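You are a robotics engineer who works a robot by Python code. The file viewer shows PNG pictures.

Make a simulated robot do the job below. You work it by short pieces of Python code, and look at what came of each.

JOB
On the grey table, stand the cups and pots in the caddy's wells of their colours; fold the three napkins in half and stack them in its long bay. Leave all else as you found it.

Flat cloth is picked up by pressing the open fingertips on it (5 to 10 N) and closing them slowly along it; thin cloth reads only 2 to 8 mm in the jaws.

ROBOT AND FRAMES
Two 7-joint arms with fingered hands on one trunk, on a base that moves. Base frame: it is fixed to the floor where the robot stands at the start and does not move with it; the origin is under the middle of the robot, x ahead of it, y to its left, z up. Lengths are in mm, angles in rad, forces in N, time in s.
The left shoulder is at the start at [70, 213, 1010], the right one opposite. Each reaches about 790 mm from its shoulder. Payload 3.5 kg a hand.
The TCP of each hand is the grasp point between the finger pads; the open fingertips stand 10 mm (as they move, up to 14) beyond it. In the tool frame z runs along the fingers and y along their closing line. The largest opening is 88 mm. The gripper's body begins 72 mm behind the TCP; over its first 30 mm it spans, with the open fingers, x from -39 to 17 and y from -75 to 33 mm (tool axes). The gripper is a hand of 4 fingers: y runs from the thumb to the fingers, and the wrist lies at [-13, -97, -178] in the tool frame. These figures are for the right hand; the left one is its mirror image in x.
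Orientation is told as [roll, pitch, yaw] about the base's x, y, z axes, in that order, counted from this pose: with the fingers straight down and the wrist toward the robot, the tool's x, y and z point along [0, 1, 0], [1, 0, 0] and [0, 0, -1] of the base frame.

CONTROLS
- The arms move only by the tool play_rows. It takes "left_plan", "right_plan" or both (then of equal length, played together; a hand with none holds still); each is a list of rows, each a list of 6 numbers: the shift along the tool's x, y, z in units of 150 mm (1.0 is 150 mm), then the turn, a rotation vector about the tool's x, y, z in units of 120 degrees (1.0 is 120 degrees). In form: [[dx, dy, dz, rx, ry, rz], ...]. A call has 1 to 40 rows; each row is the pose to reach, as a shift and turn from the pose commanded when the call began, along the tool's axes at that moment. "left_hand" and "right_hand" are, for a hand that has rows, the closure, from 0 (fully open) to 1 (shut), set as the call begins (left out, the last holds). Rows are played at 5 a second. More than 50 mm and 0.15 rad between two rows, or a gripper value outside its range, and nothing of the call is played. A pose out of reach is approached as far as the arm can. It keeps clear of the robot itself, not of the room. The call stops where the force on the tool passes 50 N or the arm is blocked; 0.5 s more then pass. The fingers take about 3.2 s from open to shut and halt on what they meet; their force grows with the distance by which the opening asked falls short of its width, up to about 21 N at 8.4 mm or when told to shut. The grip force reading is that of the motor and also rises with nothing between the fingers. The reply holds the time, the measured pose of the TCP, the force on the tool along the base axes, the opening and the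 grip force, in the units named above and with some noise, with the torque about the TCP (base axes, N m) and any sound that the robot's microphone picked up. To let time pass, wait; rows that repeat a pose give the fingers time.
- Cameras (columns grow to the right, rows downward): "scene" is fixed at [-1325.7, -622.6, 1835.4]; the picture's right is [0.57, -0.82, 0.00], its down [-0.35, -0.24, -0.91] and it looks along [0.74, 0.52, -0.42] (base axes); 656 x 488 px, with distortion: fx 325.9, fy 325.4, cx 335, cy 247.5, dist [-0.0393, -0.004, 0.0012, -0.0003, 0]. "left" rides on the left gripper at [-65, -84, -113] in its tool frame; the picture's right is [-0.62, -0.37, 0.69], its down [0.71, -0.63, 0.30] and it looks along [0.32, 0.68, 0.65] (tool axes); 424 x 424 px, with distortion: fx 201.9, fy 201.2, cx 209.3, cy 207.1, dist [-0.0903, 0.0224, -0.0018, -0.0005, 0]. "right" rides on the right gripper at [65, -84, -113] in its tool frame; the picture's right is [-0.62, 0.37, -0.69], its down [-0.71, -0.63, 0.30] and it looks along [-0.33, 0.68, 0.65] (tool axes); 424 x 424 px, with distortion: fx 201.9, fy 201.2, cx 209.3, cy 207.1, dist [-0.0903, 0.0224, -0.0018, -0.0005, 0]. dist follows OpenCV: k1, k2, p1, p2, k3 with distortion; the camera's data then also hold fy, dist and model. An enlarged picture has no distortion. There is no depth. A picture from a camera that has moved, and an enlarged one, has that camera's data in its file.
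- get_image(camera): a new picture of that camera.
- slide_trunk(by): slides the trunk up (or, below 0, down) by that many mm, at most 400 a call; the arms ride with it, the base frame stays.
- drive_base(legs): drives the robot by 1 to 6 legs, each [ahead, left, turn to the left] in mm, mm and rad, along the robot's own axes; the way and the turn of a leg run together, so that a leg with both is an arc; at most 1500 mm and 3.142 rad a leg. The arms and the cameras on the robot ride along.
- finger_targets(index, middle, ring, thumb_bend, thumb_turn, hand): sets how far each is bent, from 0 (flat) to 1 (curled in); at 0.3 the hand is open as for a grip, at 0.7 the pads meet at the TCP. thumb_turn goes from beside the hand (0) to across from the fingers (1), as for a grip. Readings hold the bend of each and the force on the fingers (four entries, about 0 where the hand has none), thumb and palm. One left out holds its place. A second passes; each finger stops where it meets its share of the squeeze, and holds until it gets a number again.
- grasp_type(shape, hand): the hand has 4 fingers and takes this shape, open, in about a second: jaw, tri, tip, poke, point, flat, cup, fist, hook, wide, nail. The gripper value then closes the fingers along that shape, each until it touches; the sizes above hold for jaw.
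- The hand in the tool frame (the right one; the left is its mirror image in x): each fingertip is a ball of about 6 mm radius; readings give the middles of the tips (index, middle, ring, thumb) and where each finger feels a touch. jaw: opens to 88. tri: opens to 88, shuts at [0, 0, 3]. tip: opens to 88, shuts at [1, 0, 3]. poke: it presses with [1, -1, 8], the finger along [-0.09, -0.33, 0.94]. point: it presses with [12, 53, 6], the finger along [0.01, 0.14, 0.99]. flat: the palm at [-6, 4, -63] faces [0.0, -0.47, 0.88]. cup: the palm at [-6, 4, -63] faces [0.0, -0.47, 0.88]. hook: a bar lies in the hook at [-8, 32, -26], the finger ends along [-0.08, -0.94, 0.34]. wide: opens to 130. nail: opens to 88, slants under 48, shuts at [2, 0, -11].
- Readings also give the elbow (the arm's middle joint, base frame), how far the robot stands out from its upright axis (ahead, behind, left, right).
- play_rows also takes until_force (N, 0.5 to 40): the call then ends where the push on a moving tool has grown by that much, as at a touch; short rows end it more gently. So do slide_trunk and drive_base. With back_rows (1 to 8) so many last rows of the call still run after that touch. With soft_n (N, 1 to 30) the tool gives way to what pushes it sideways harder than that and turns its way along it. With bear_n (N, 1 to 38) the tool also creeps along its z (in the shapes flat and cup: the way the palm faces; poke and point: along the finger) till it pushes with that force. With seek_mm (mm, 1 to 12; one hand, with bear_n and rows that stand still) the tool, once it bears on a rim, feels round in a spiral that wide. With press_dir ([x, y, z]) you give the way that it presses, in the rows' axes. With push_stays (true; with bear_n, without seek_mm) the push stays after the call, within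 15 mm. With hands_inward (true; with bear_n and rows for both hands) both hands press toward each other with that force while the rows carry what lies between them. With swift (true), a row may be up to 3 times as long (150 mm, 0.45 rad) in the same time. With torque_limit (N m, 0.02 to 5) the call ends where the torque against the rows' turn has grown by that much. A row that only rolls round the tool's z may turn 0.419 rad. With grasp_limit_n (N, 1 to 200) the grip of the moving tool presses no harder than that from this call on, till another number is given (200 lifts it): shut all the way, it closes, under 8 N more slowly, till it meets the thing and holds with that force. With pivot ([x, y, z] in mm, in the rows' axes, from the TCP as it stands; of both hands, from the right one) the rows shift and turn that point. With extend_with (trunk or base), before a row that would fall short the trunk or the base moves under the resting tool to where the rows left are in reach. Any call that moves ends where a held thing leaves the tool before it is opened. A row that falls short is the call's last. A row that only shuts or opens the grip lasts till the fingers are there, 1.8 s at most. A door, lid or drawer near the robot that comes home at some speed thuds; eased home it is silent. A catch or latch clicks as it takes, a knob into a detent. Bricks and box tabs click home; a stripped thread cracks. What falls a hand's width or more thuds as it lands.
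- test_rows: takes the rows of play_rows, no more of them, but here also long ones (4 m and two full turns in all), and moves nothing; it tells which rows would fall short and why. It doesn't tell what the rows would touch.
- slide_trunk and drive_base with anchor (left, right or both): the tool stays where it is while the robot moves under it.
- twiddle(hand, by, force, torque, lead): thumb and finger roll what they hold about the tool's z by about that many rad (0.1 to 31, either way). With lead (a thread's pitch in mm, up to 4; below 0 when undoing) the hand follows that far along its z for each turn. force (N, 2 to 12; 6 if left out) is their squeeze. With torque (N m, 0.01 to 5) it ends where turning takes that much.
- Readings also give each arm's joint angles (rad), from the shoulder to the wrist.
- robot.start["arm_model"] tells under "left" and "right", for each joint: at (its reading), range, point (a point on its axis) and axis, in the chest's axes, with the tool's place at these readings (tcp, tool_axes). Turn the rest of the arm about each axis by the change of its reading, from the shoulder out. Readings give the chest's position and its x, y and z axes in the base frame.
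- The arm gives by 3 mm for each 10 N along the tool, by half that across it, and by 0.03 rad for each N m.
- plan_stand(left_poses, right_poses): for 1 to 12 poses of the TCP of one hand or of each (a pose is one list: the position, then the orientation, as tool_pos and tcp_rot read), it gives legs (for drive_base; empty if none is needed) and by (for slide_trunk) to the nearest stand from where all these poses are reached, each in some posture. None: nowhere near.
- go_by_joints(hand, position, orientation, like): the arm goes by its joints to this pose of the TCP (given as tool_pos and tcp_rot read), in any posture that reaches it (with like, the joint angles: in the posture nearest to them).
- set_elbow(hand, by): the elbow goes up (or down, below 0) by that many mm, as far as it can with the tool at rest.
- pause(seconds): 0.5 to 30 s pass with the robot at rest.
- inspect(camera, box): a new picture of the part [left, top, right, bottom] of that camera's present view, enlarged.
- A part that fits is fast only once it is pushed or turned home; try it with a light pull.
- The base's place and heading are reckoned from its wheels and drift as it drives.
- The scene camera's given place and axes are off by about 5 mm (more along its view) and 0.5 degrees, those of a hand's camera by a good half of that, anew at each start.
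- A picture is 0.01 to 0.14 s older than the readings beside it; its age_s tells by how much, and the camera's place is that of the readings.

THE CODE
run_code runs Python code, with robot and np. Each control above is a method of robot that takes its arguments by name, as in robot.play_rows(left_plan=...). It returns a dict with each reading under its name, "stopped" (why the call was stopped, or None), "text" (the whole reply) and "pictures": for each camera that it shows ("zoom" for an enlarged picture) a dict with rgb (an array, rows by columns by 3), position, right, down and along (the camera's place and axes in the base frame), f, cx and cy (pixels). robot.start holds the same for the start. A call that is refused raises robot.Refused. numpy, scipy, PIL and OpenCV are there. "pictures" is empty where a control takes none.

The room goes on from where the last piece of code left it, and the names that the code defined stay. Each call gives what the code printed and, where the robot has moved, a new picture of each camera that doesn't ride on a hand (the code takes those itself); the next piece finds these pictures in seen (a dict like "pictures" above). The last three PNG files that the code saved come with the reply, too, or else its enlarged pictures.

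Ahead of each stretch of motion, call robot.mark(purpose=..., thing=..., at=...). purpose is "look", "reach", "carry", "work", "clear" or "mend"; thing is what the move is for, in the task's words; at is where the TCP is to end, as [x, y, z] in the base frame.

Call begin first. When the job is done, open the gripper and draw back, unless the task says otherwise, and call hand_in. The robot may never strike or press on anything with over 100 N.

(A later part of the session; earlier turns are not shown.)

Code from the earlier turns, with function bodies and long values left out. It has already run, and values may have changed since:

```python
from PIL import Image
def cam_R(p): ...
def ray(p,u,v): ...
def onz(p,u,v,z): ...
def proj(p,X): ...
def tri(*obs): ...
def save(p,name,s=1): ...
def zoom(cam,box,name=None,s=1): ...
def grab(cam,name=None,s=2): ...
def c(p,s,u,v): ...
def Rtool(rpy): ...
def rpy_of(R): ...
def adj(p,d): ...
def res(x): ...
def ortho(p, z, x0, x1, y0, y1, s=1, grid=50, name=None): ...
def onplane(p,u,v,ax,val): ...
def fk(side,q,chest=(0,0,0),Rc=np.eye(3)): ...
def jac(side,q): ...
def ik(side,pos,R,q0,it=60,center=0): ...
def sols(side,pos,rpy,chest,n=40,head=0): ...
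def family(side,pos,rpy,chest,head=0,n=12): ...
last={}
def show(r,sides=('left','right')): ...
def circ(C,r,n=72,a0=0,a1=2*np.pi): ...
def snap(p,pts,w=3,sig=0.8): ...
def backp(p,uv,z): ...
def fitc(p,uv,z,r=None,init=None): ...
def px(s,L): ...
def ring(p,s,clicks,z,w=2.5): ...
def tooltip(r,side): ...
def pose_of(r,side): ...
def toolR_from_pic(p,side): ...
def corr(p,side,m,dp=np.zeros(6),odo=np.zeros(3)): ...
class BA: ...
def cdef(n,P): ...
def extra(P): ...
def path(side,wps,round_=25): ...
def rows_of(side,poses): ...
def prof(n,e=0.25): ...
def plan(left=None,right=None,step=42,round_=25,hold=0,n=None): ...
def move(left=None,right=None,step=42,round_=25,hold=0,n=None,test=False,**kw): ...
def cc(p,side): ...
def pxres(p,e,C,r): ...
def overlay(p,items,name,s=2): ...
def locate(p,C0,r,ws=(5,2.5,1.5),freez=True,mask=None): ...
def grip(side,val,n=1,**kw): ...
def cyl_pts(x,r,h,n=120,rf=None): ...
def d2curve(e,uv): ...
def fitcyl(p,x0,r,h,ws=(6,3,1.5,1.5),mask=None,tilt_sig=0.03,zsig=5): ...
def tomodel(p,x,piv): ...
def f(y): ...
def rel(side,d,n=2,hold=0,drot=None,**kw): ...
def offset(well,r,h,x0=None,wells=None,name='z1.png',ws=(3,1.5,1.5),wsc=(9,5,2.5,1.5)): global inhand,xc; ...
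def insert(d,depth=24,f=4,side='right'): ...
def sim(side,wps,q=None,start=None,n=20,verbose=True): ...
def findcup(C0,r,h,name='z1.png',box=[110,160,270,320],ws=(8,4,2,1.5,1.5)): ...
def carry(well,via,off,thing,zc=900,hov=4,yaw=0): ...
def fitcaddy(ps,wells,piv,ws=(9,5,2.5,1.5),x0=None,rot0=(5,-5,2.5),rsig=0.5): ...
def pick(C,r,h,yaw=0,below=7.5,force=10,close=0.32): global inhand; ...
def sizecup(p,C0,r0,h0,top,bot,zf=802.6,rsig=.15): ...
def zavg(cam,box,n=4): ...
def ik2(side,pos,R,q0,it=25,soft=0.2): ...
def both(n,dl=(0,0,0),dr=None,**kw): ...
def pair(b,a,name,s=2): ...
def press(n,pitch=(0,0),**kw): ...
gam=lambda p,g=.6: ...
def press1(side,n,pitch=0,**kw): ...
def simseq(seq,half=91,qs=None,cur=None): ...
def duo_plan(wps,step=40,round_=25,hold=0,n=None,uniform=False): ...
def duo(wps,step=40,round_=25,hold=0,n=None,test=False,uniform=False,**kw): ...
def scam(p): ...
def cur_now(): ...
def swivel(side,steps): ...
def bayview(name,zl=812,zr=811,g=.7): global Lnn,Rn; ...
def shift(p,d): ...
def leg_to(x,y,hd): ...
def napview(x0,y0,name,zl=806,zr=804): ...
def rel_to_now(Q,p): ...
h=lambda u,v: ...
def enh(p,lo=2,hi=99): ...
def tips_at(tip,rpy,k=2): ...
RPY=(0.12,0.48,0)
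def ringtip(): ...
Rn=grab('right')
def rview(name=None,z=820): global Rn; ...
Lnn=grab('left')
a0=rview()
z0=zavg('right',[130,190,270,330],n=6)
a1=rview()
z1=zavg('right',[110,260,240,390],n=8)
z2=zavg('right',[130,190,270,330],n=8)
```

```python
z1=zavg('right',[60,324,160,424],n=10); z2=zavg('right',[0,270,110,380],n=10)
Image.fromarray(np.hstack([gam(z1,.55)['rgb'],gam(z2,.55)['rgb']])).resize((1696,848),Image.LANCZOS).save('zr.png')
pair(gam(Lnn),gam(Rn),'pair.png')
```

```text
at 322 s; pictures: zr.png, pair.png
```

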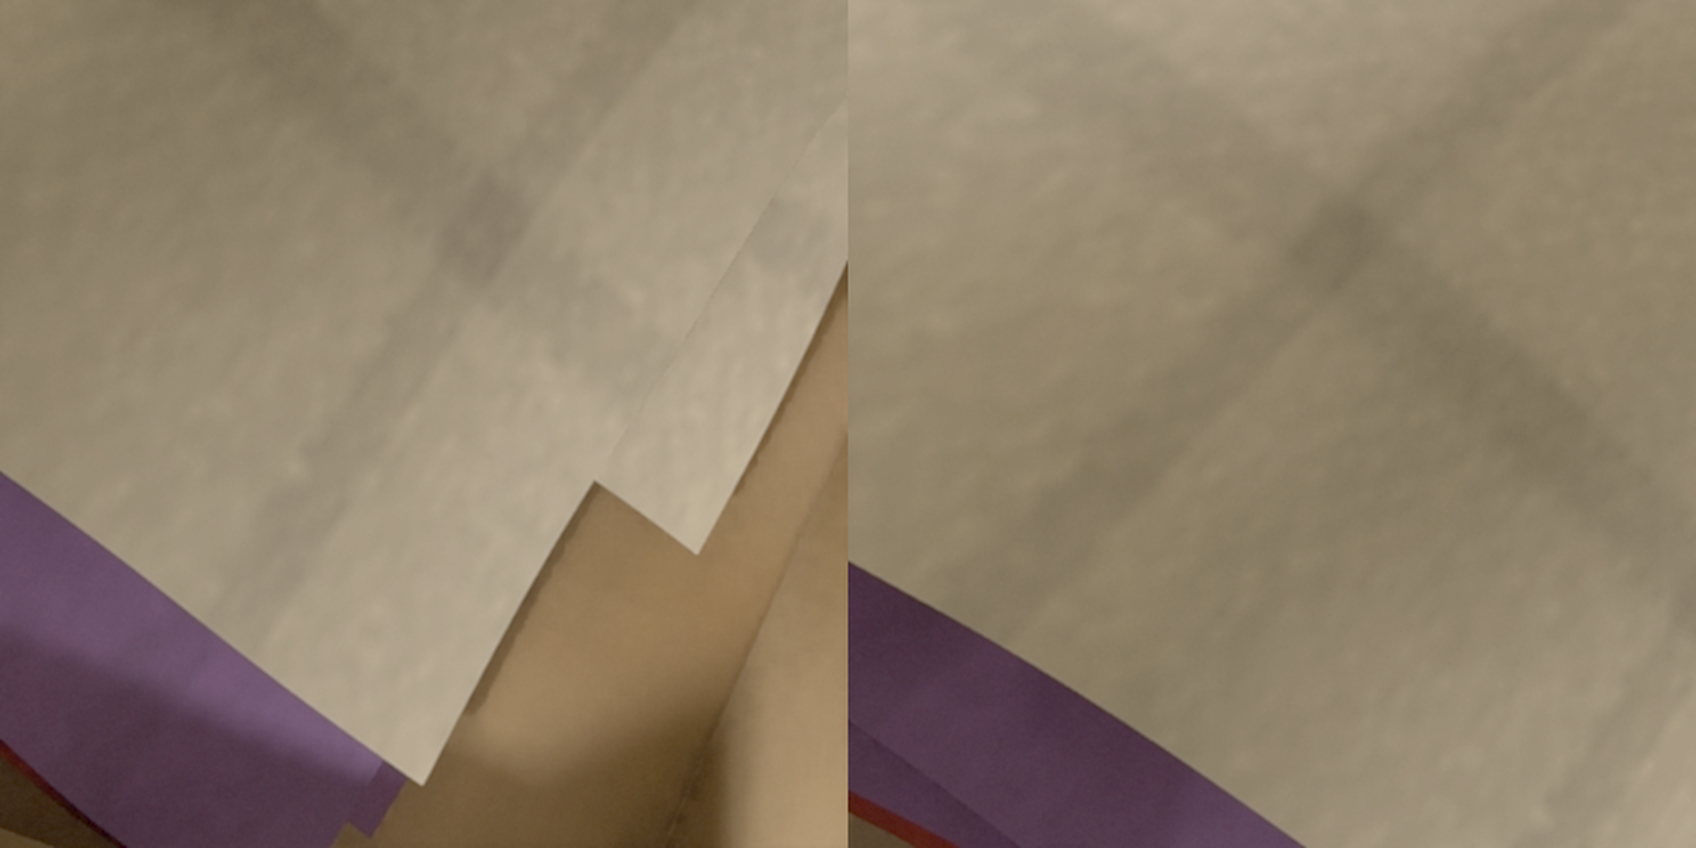

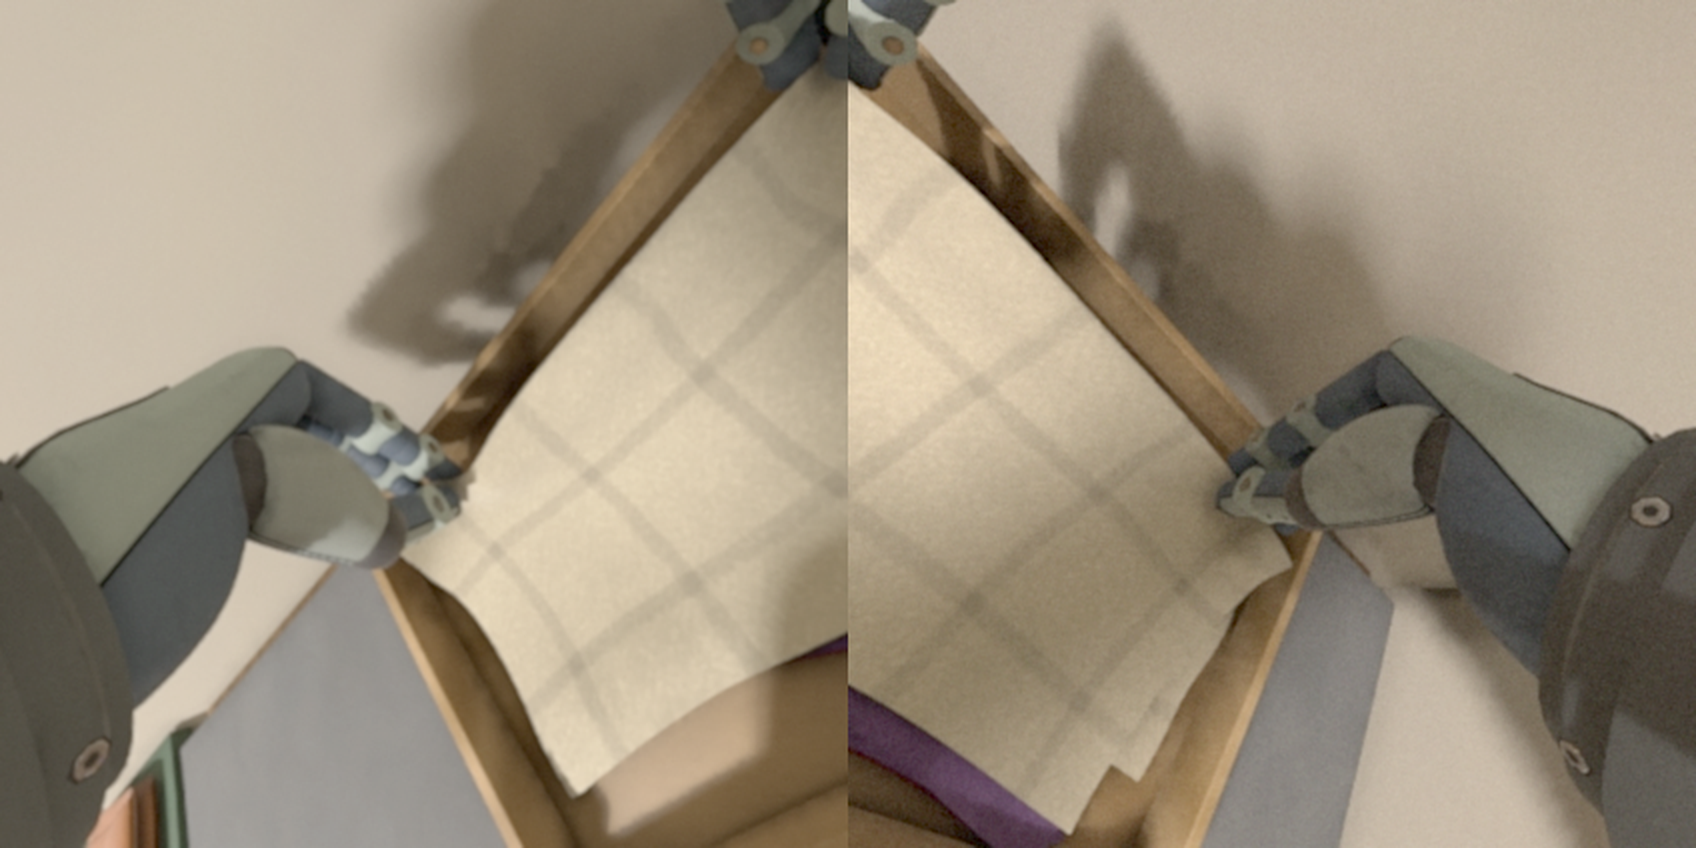

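```python
robot.mark(purpose='clear',thing='cream napkin',at=[1065,-575,945])
both(3,(2,0,-8),(2,0,-7))
both(3,(0,0,0),left_hand=0.7,right_hand=0.7)
duo([((1119,-577,885),0.03,87,0.05),((1065,-575,945),0,92,0.0)],step=24,round_=15)
bayview('bay.png',822,822)
pair(gam(Lnn),gam(Rn),'pair.png')
```

```text
t 323.8 stopped: None base [484.1, -391.7, -0.278] chest [487.9, -393.8, 1167.8]
  left [1117.6, -490.2, 850.4] [0.0, 0.101, -0.045] F [0.0, -0.4, 0.3] gap 2.4 gf 11.9 ff [0.0, 0.1, 0.0, 0.1, 0.1, 0.0] 
     q [1.888, -0.182, 0.344, 1.152, 0.501, -0.176, 0.209] elb [862.9, -344.0, 1232.1]
  right [1124.6, -663.4, 848.0] [-0.002, 0.037, 0.0] F [0.4, 0.6, 0.7] gap 0.0 gf 9.9 ff [0.0, 0.0, 0.1, 0.1, 0.0, 0.0] 
     q [1.723, -0.016, 0.456, 0.853, 0.271, -0.251, -0.482] elb [781.1, -680.0, 1186.9]
   tips L [[-5.9, 4.0, 4.0], [10.4, 5.2, 1.8], [23.4, -0.9, -1.1], [0.1, -4.5, 1.2]] 
   tips R [[4.6, 3.8, 4.4], [-8.5, 0.5, 5.2], [-23.0, -2.2, -0.1], [-0.1, -9.1, 3.6]]
t 325.4 stopped: None base [484.1, -391.7, -0.278] chest [487.9, -393.8, 1167.8]
  left [1117.6, -490.2, 850.4] [0.0, 0.101, -0.045] F [-0.1, -0.1, 0.3] gap 25.2 gf 0.0 ff [0.0, 0.0, 0.0, 0.1, 0.1, 0.0] 
     q [1.888, -0.182, 0.344, 1.152, 0.501, -0.176, 0.209] elb [862.9, -344.0, 1232.1]
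  right [1124.6, -663.5, 848.1] [-0.002, 0.037, -0.002] F [0.2, 0.3, 0.5] gap 27.6 gf 0.0 ff [0.0, 0.1, 0.1, 0.0, 0.1, 0.1] 
     q [1.723, -0.016, 0.456, 0.853, 0.271, -0.25, -0.482] elb [781.1, -680.0, 1186.9]
   tips L [[-4.9, 19.4, 4.3], [9.0, 19.3, 3.2], [23.0, 18.8, 1.2], [0.2, -19.5, 2.3]] 
   tips R [[4.8, 19.3, 3.0], [-8.8, 19.4, 3.0], [-22.8, 19.9, -0.2], [-0.2, -19.3, 2.0]]
t 327.4 stopped: None base [484.1, -391.7, -0.278] chest [487.5, -394.0, 1167.0]
  left [1064.5, -483.1, 945.4] [0.004, 0.002, 0.004] F [0.1, 0.1, 0.3] gap 25.2 gf 0.0 ff [0.1, 0.0, 0.0, 0.0, 0.0, 0.1] 
     q [2.257, -0.166, 0.482, 1.602, 0.639, -0.059, 0.396] elb [822.1, -332.0, 1330.0]
  right [1064.6, -666.9, 943.9] [0.0, -0.007, 0.008] F [0.0, 0.0, 0.3] gap 27.6 gf 0.0 ff [0.0, 0.0, 0.0, 0.0, 0.0, 0.0] 
     q [2.124, 0.18, 0.52, 1.452, 0.337, -0.063, -0.461] elb [734.0, -725.2, 1299.9]
   spacing 183.8
at 327 s; pictures: scene, bay.png, pair.png
```

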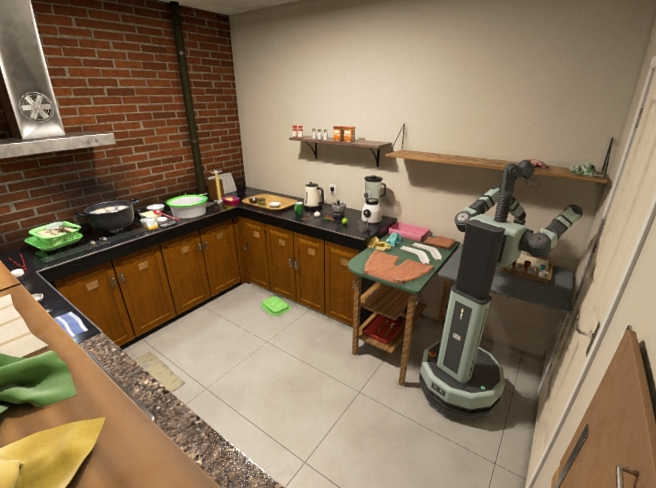

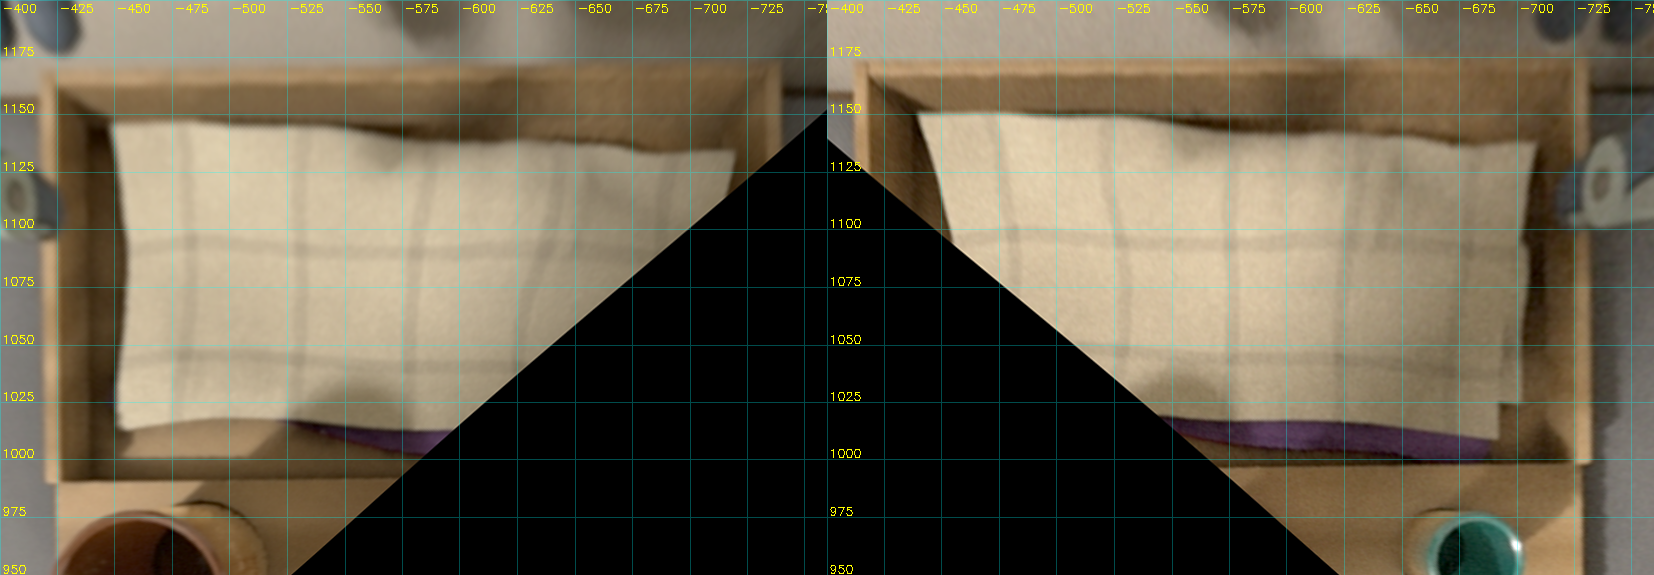

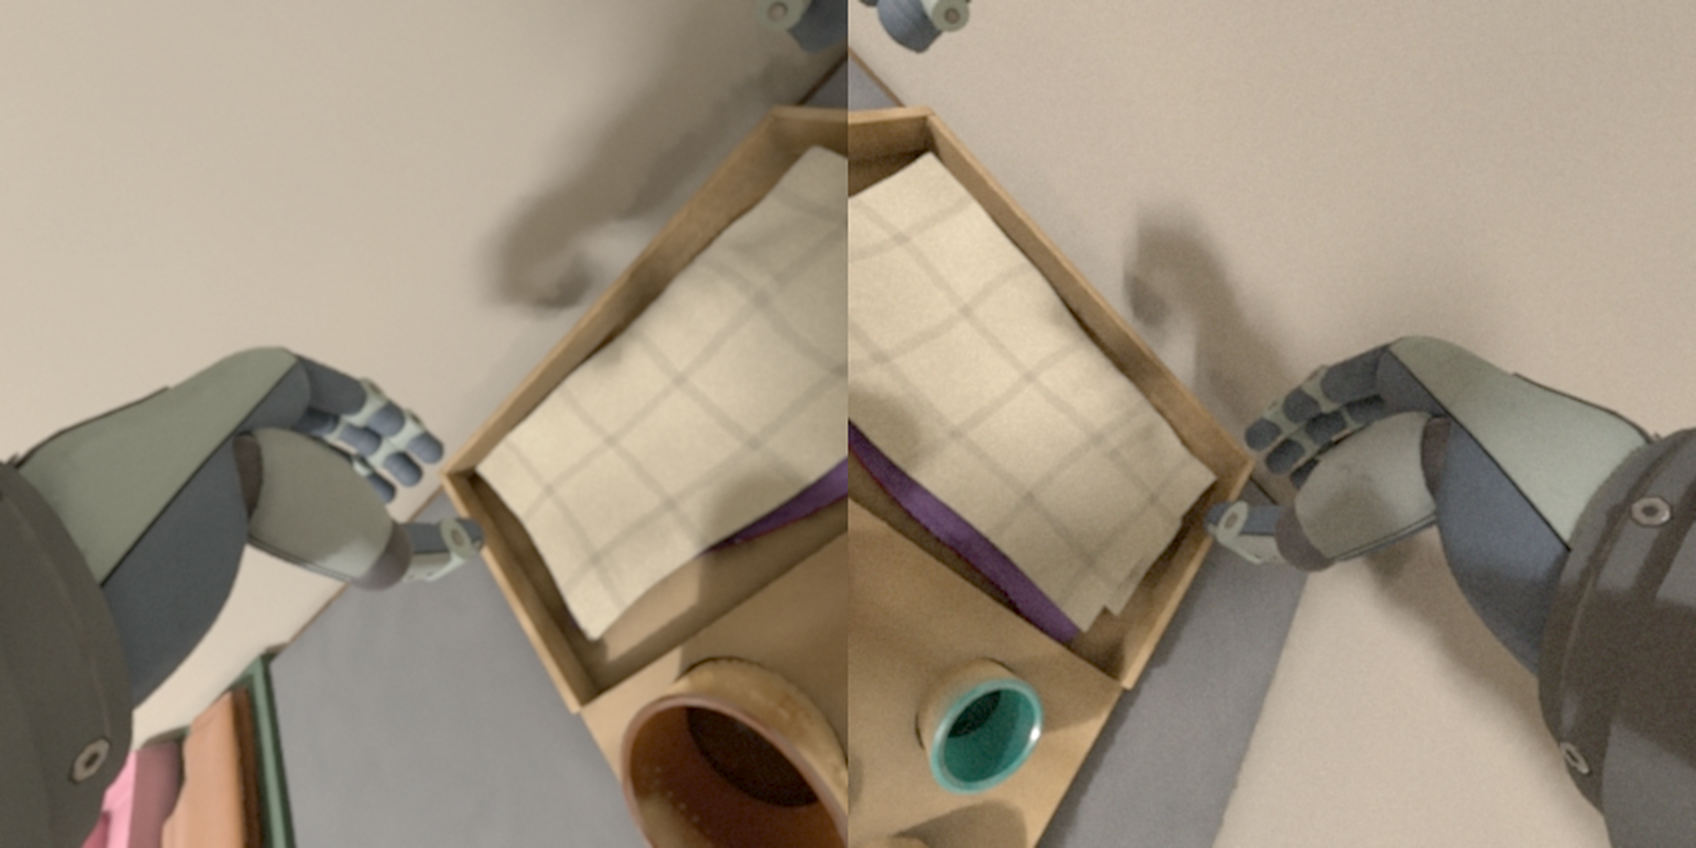

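```python
z1=zavg('right',[70,260,160,350],n=10); z2=zavg('left',[255,270,345,360],n=10); z3=zavg('right',[0,200,100,300],n=10); z4=zavg('left',[330,210,424,304],n=10)
Image.fromarray(np.hstack([gam(z2,.55)['rgb'],gam(z1,.55)['rgb']])).resize((1696,848),Image.LANCZOS).save('zr.png')
Image.fromarray(np.hstack([gam(z4,.55)['rgb'],gam(z3,.55)['rgb']])).resize((1696,848),Image.LANCZOS).save('zl.png')
lc,rc=cc(Lnn,'left'),cc(Rn,'right')
print('wall BL',tri(c(lc,2,443,477),c(rc,2,930-848,108)),'BR',tri(c(lc,2,775,108),c(rc,2,1253-848,463)))
print('fold L',tri(c(lc,2,476,466),c(rc,2,931-848,152)),'fold R',tri(c(lc,2,815,146),c(rc,2,1215-848,480)))
print('plaid mid',tri(c(lc,2,678,381),c(rc,2,1031-848,378)),tri(c(lc,2,678,381),c(rc,2,966-848,311)))
```

```text
wall BL (array([1147.35, -434.57,  846.86]), [3.9, 3.9]) BR (array([1145.86, -711.93,  853.88]), [0.3, 0.3])
fold L (array([1124.01, -464.32,  856.47]), [1.1, 1.1]) fold R (array([1108.3 , -690.88,  861.28]), [0.3, 0.3])
plaid mid (array([1084.64, -578.27,  836.96]), [1.5, 1.5]) (array([1038.35, -564.74,  934.94]), [0.3, 0.3])
at 327 s; pictures: zr.png, zl.png
```

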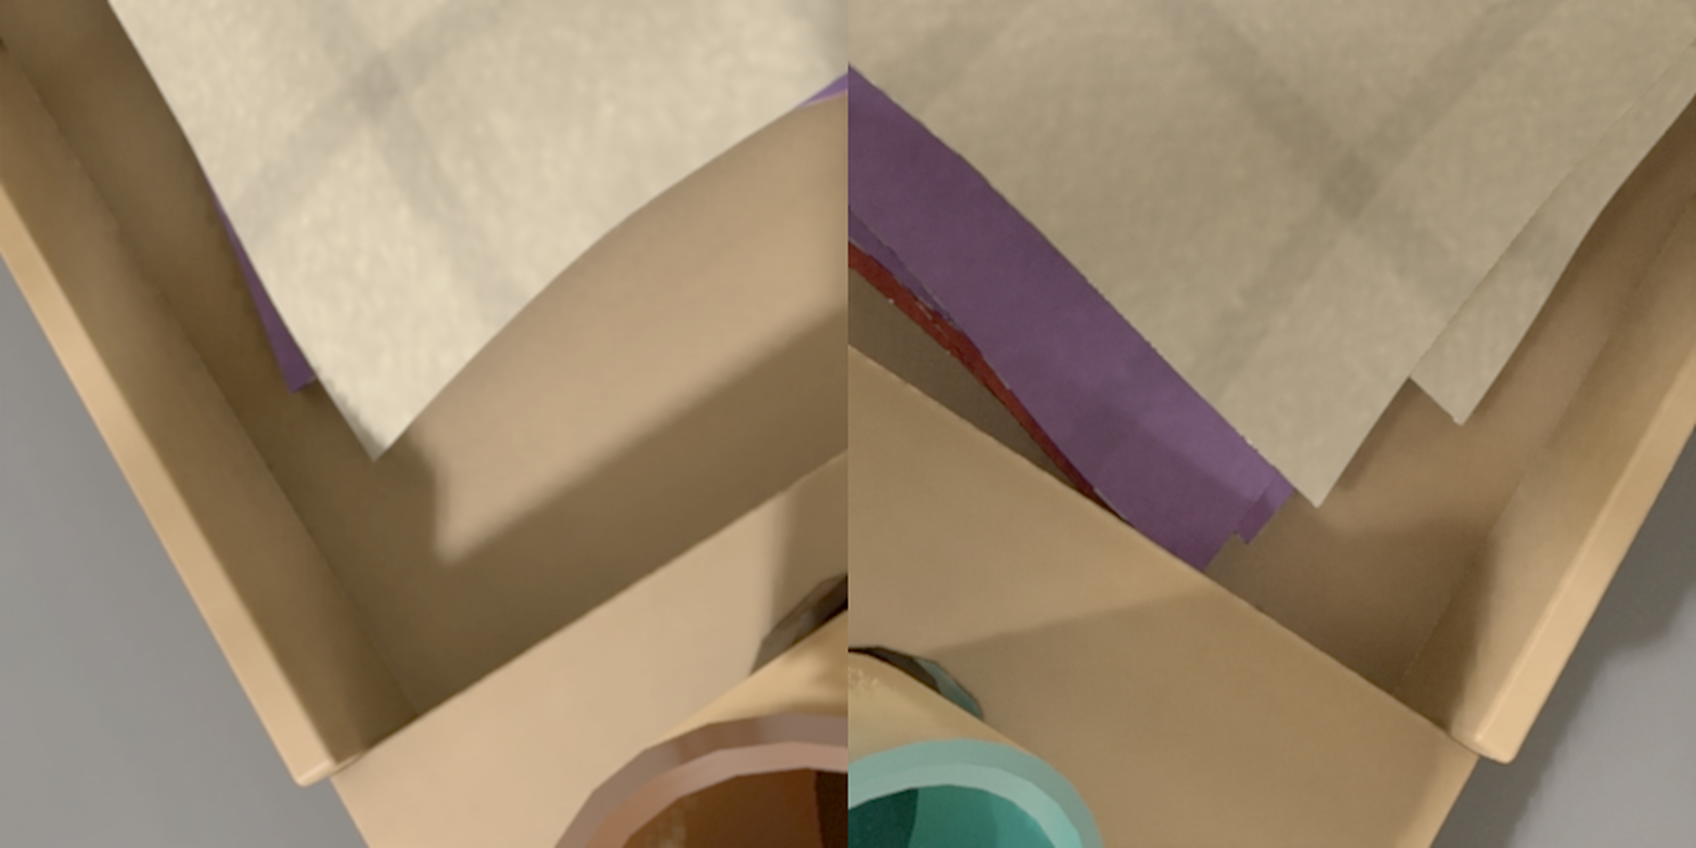

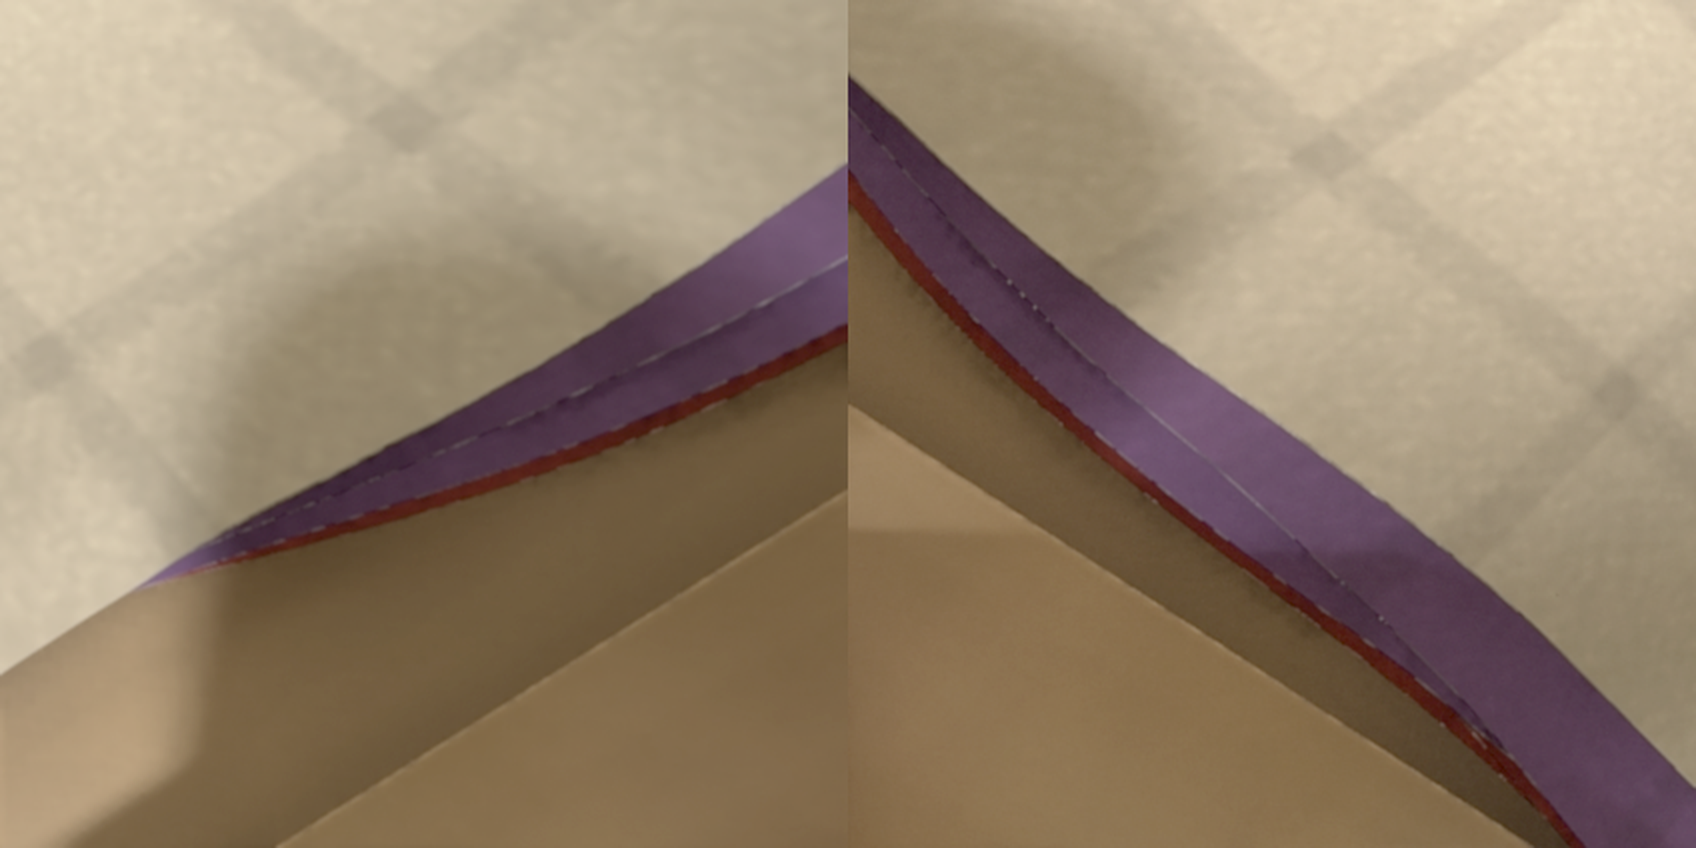

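```python
robot.mark(purpose='clear',thing='caddy',at=[915,-570,1005])
duo([((915,-570,1005),0,95,0)],step=22,left_hand=0.0,right_hand=0.0)
Rn=grab('right'); Lnn=grab('left'); pair(gam(Lnn,.7),gam(Rn,.7),'pair.png')
lc,rc=cc(Lnn,'left'),cc(Rn,'right')
a2=ortho(gam(lc,.7),830,830,1200,-760,-400,2.2,25); a1=ortho(gam(rc,.7),830,830,1200,-760,-400,2.2,25)
Image.fromarray(np.hstack([a2,a1])).save('bay.png')
s0=robot.start['pictures']['scene']['rgb']; s1=grab('scene')['rgb']
Image.fromarray(np.hstack([s0[130:430,330:630],s1[130:430,330:630]])).resize((1800,900),Image.LANCZOS).save('cmp.png')
```

```text
t 330.6 stopped: None base [484.1, -391.7, -0.278] chest [485.8, -394.2, 1167.6]
  left [915.2, -474.2, 1006.7] [0.0, -0.004, -0.006] F [0.1, 0.1, 0.3] gap 81.6 gf 0.1 ff [0.0, 0.0, 0.0, 0.1, 0.0, 0.0] 
     q [2.648, -0.166, 0.798, 2.147, 0.778, -0.068, 0.766] elb [738.1, -314.8, 1411.9]
  right [914.5, -663.5, 1002.8] [-0.004, 0.001, 0.0] F [0.2, -0.2, 0.0] gap 81.8 gf 0.0 ff [0.1, 0.0, 0.0, 0.0, 0.0, 0.0] 
     q [2.56, 0.417, 0.497, 2.154, 0.454, 0.129, -0.347] elb [628.9, -766.0, 1383.9]
   spacing 189.3
at 333 s; pictures: scene, pair.png, bay.png, cmp.png
```

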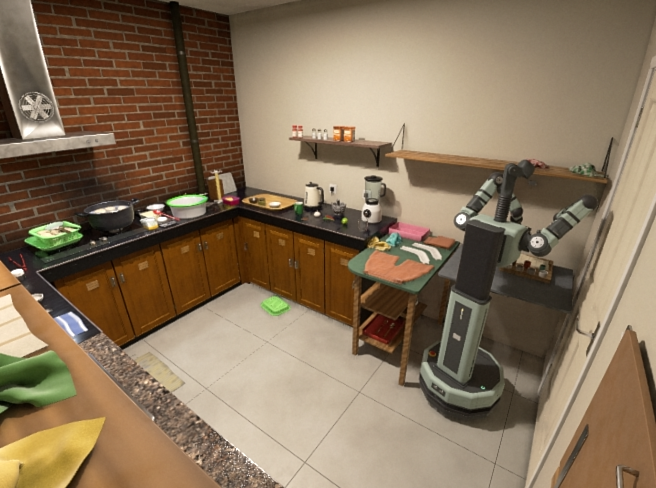

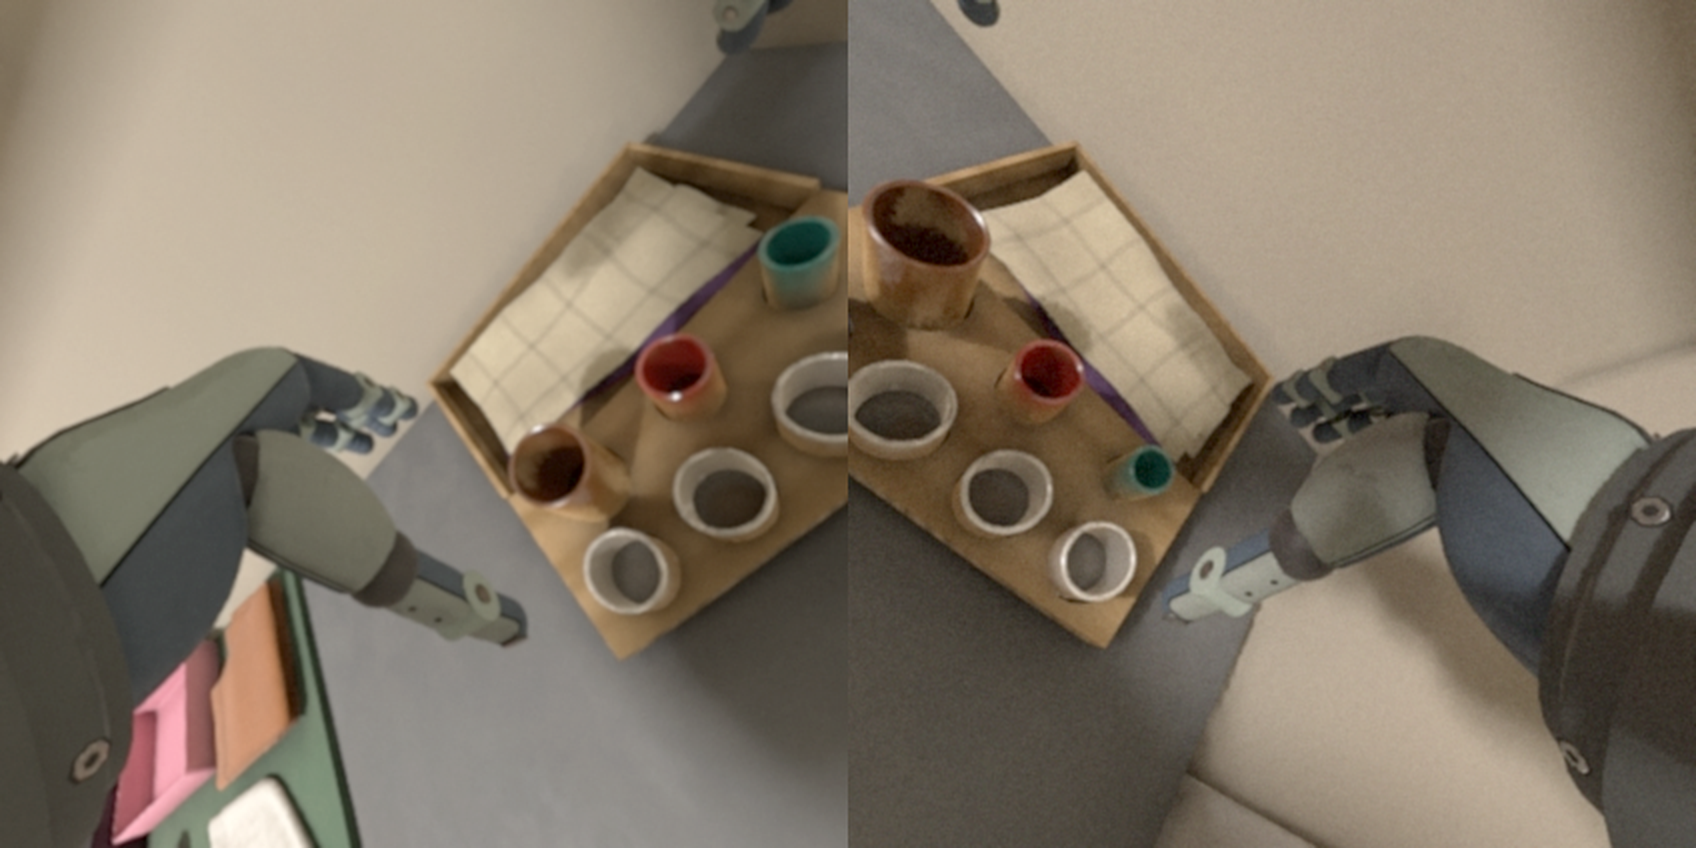

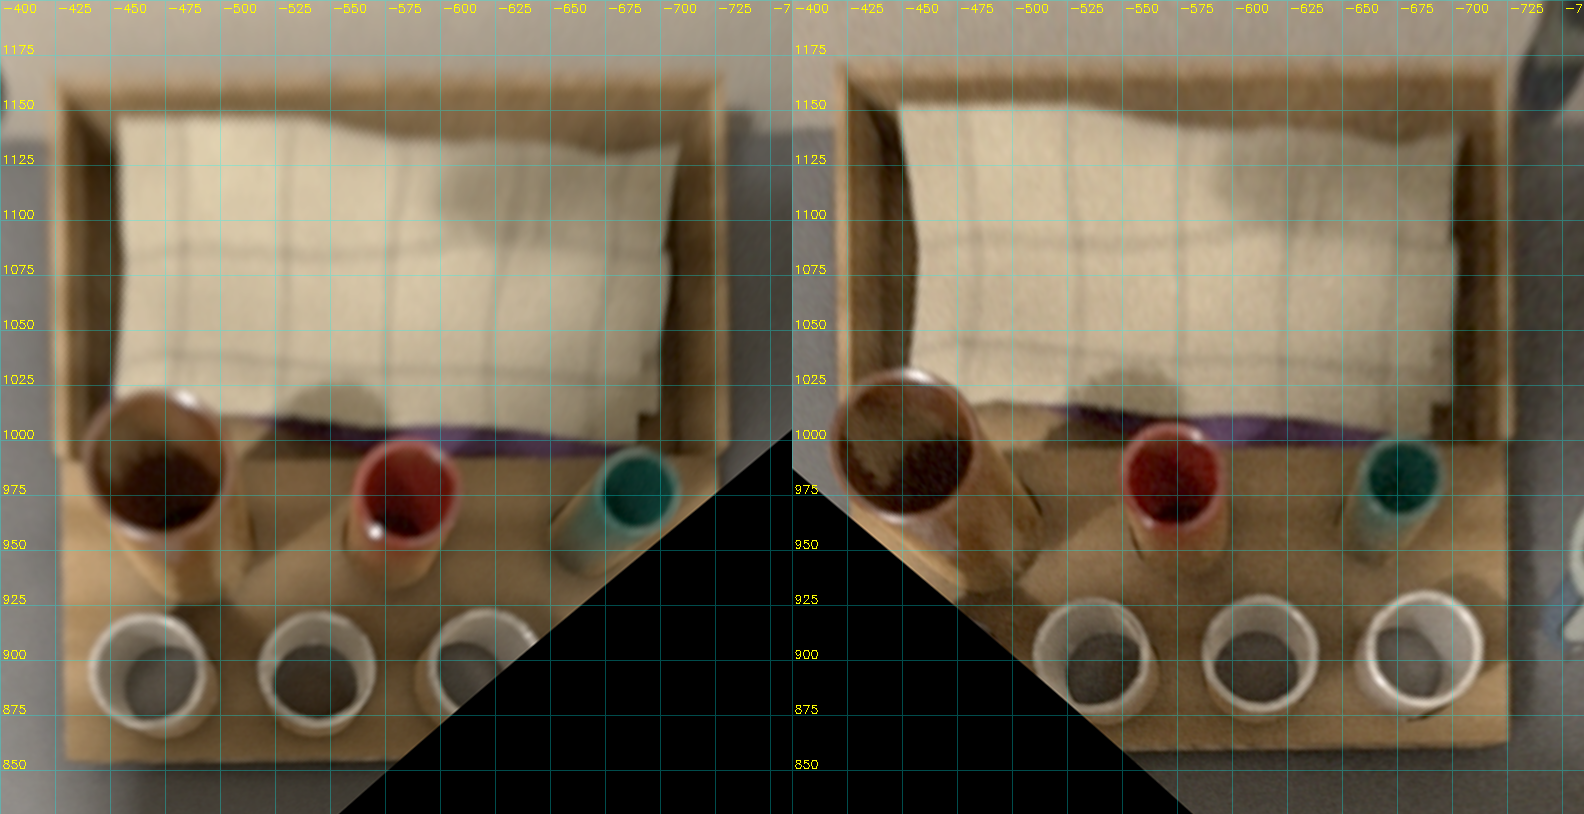

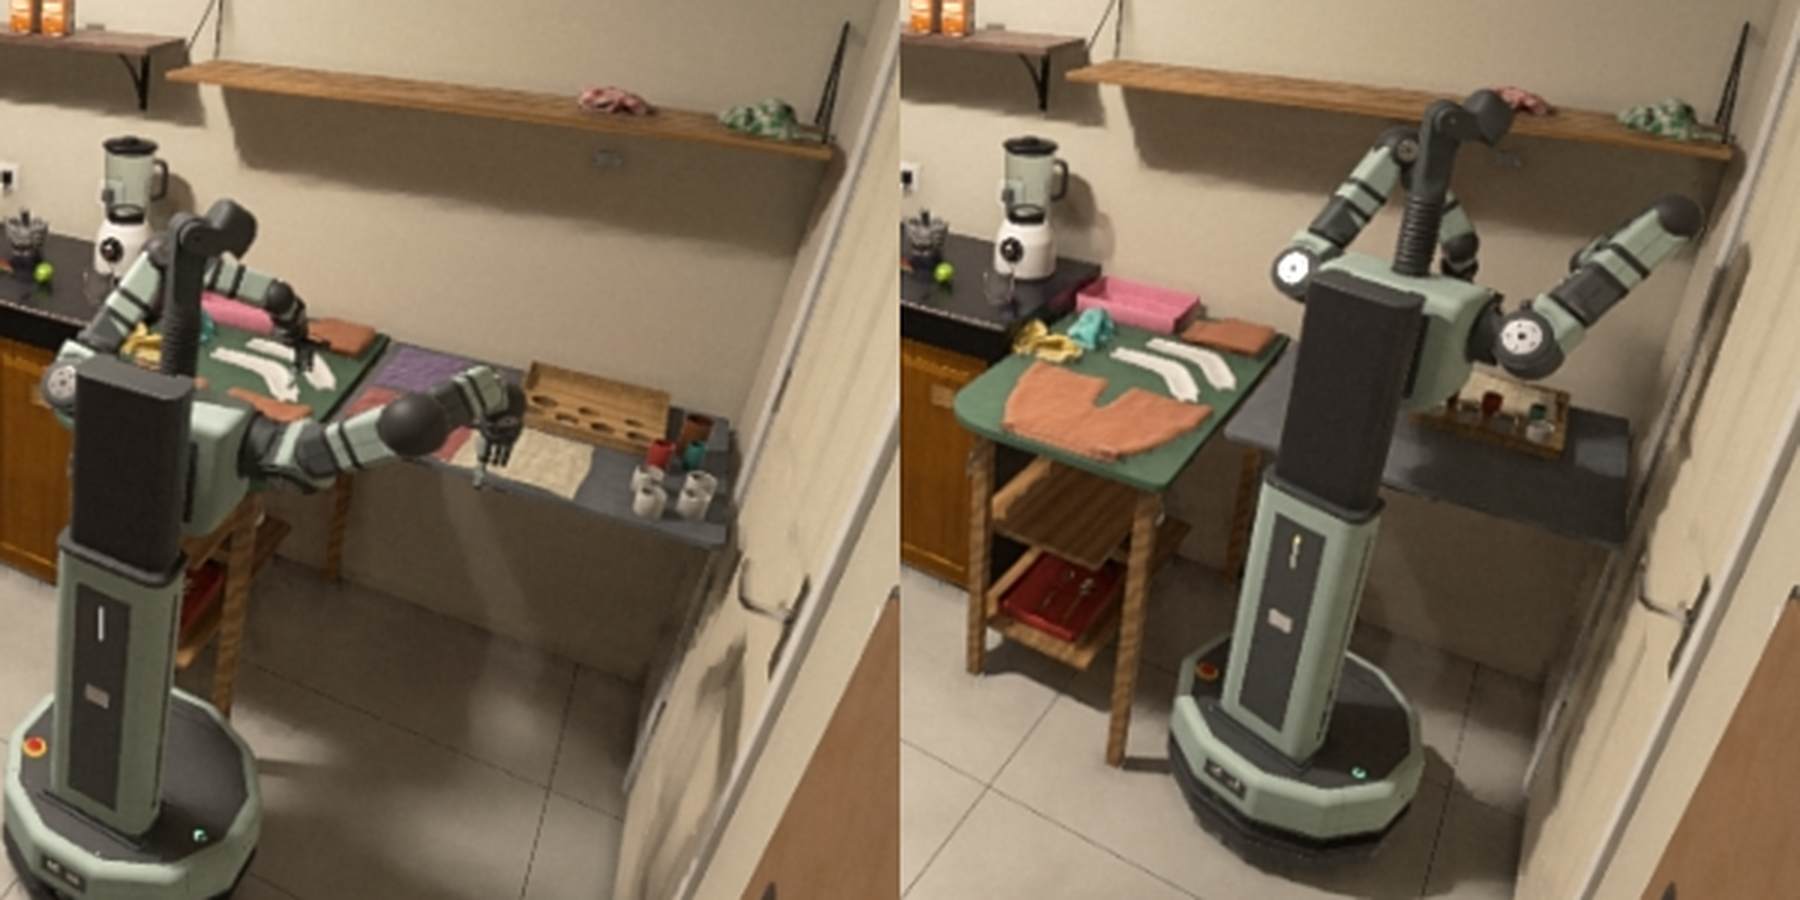

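Request:
hand_in()

```text
Handed in.
```

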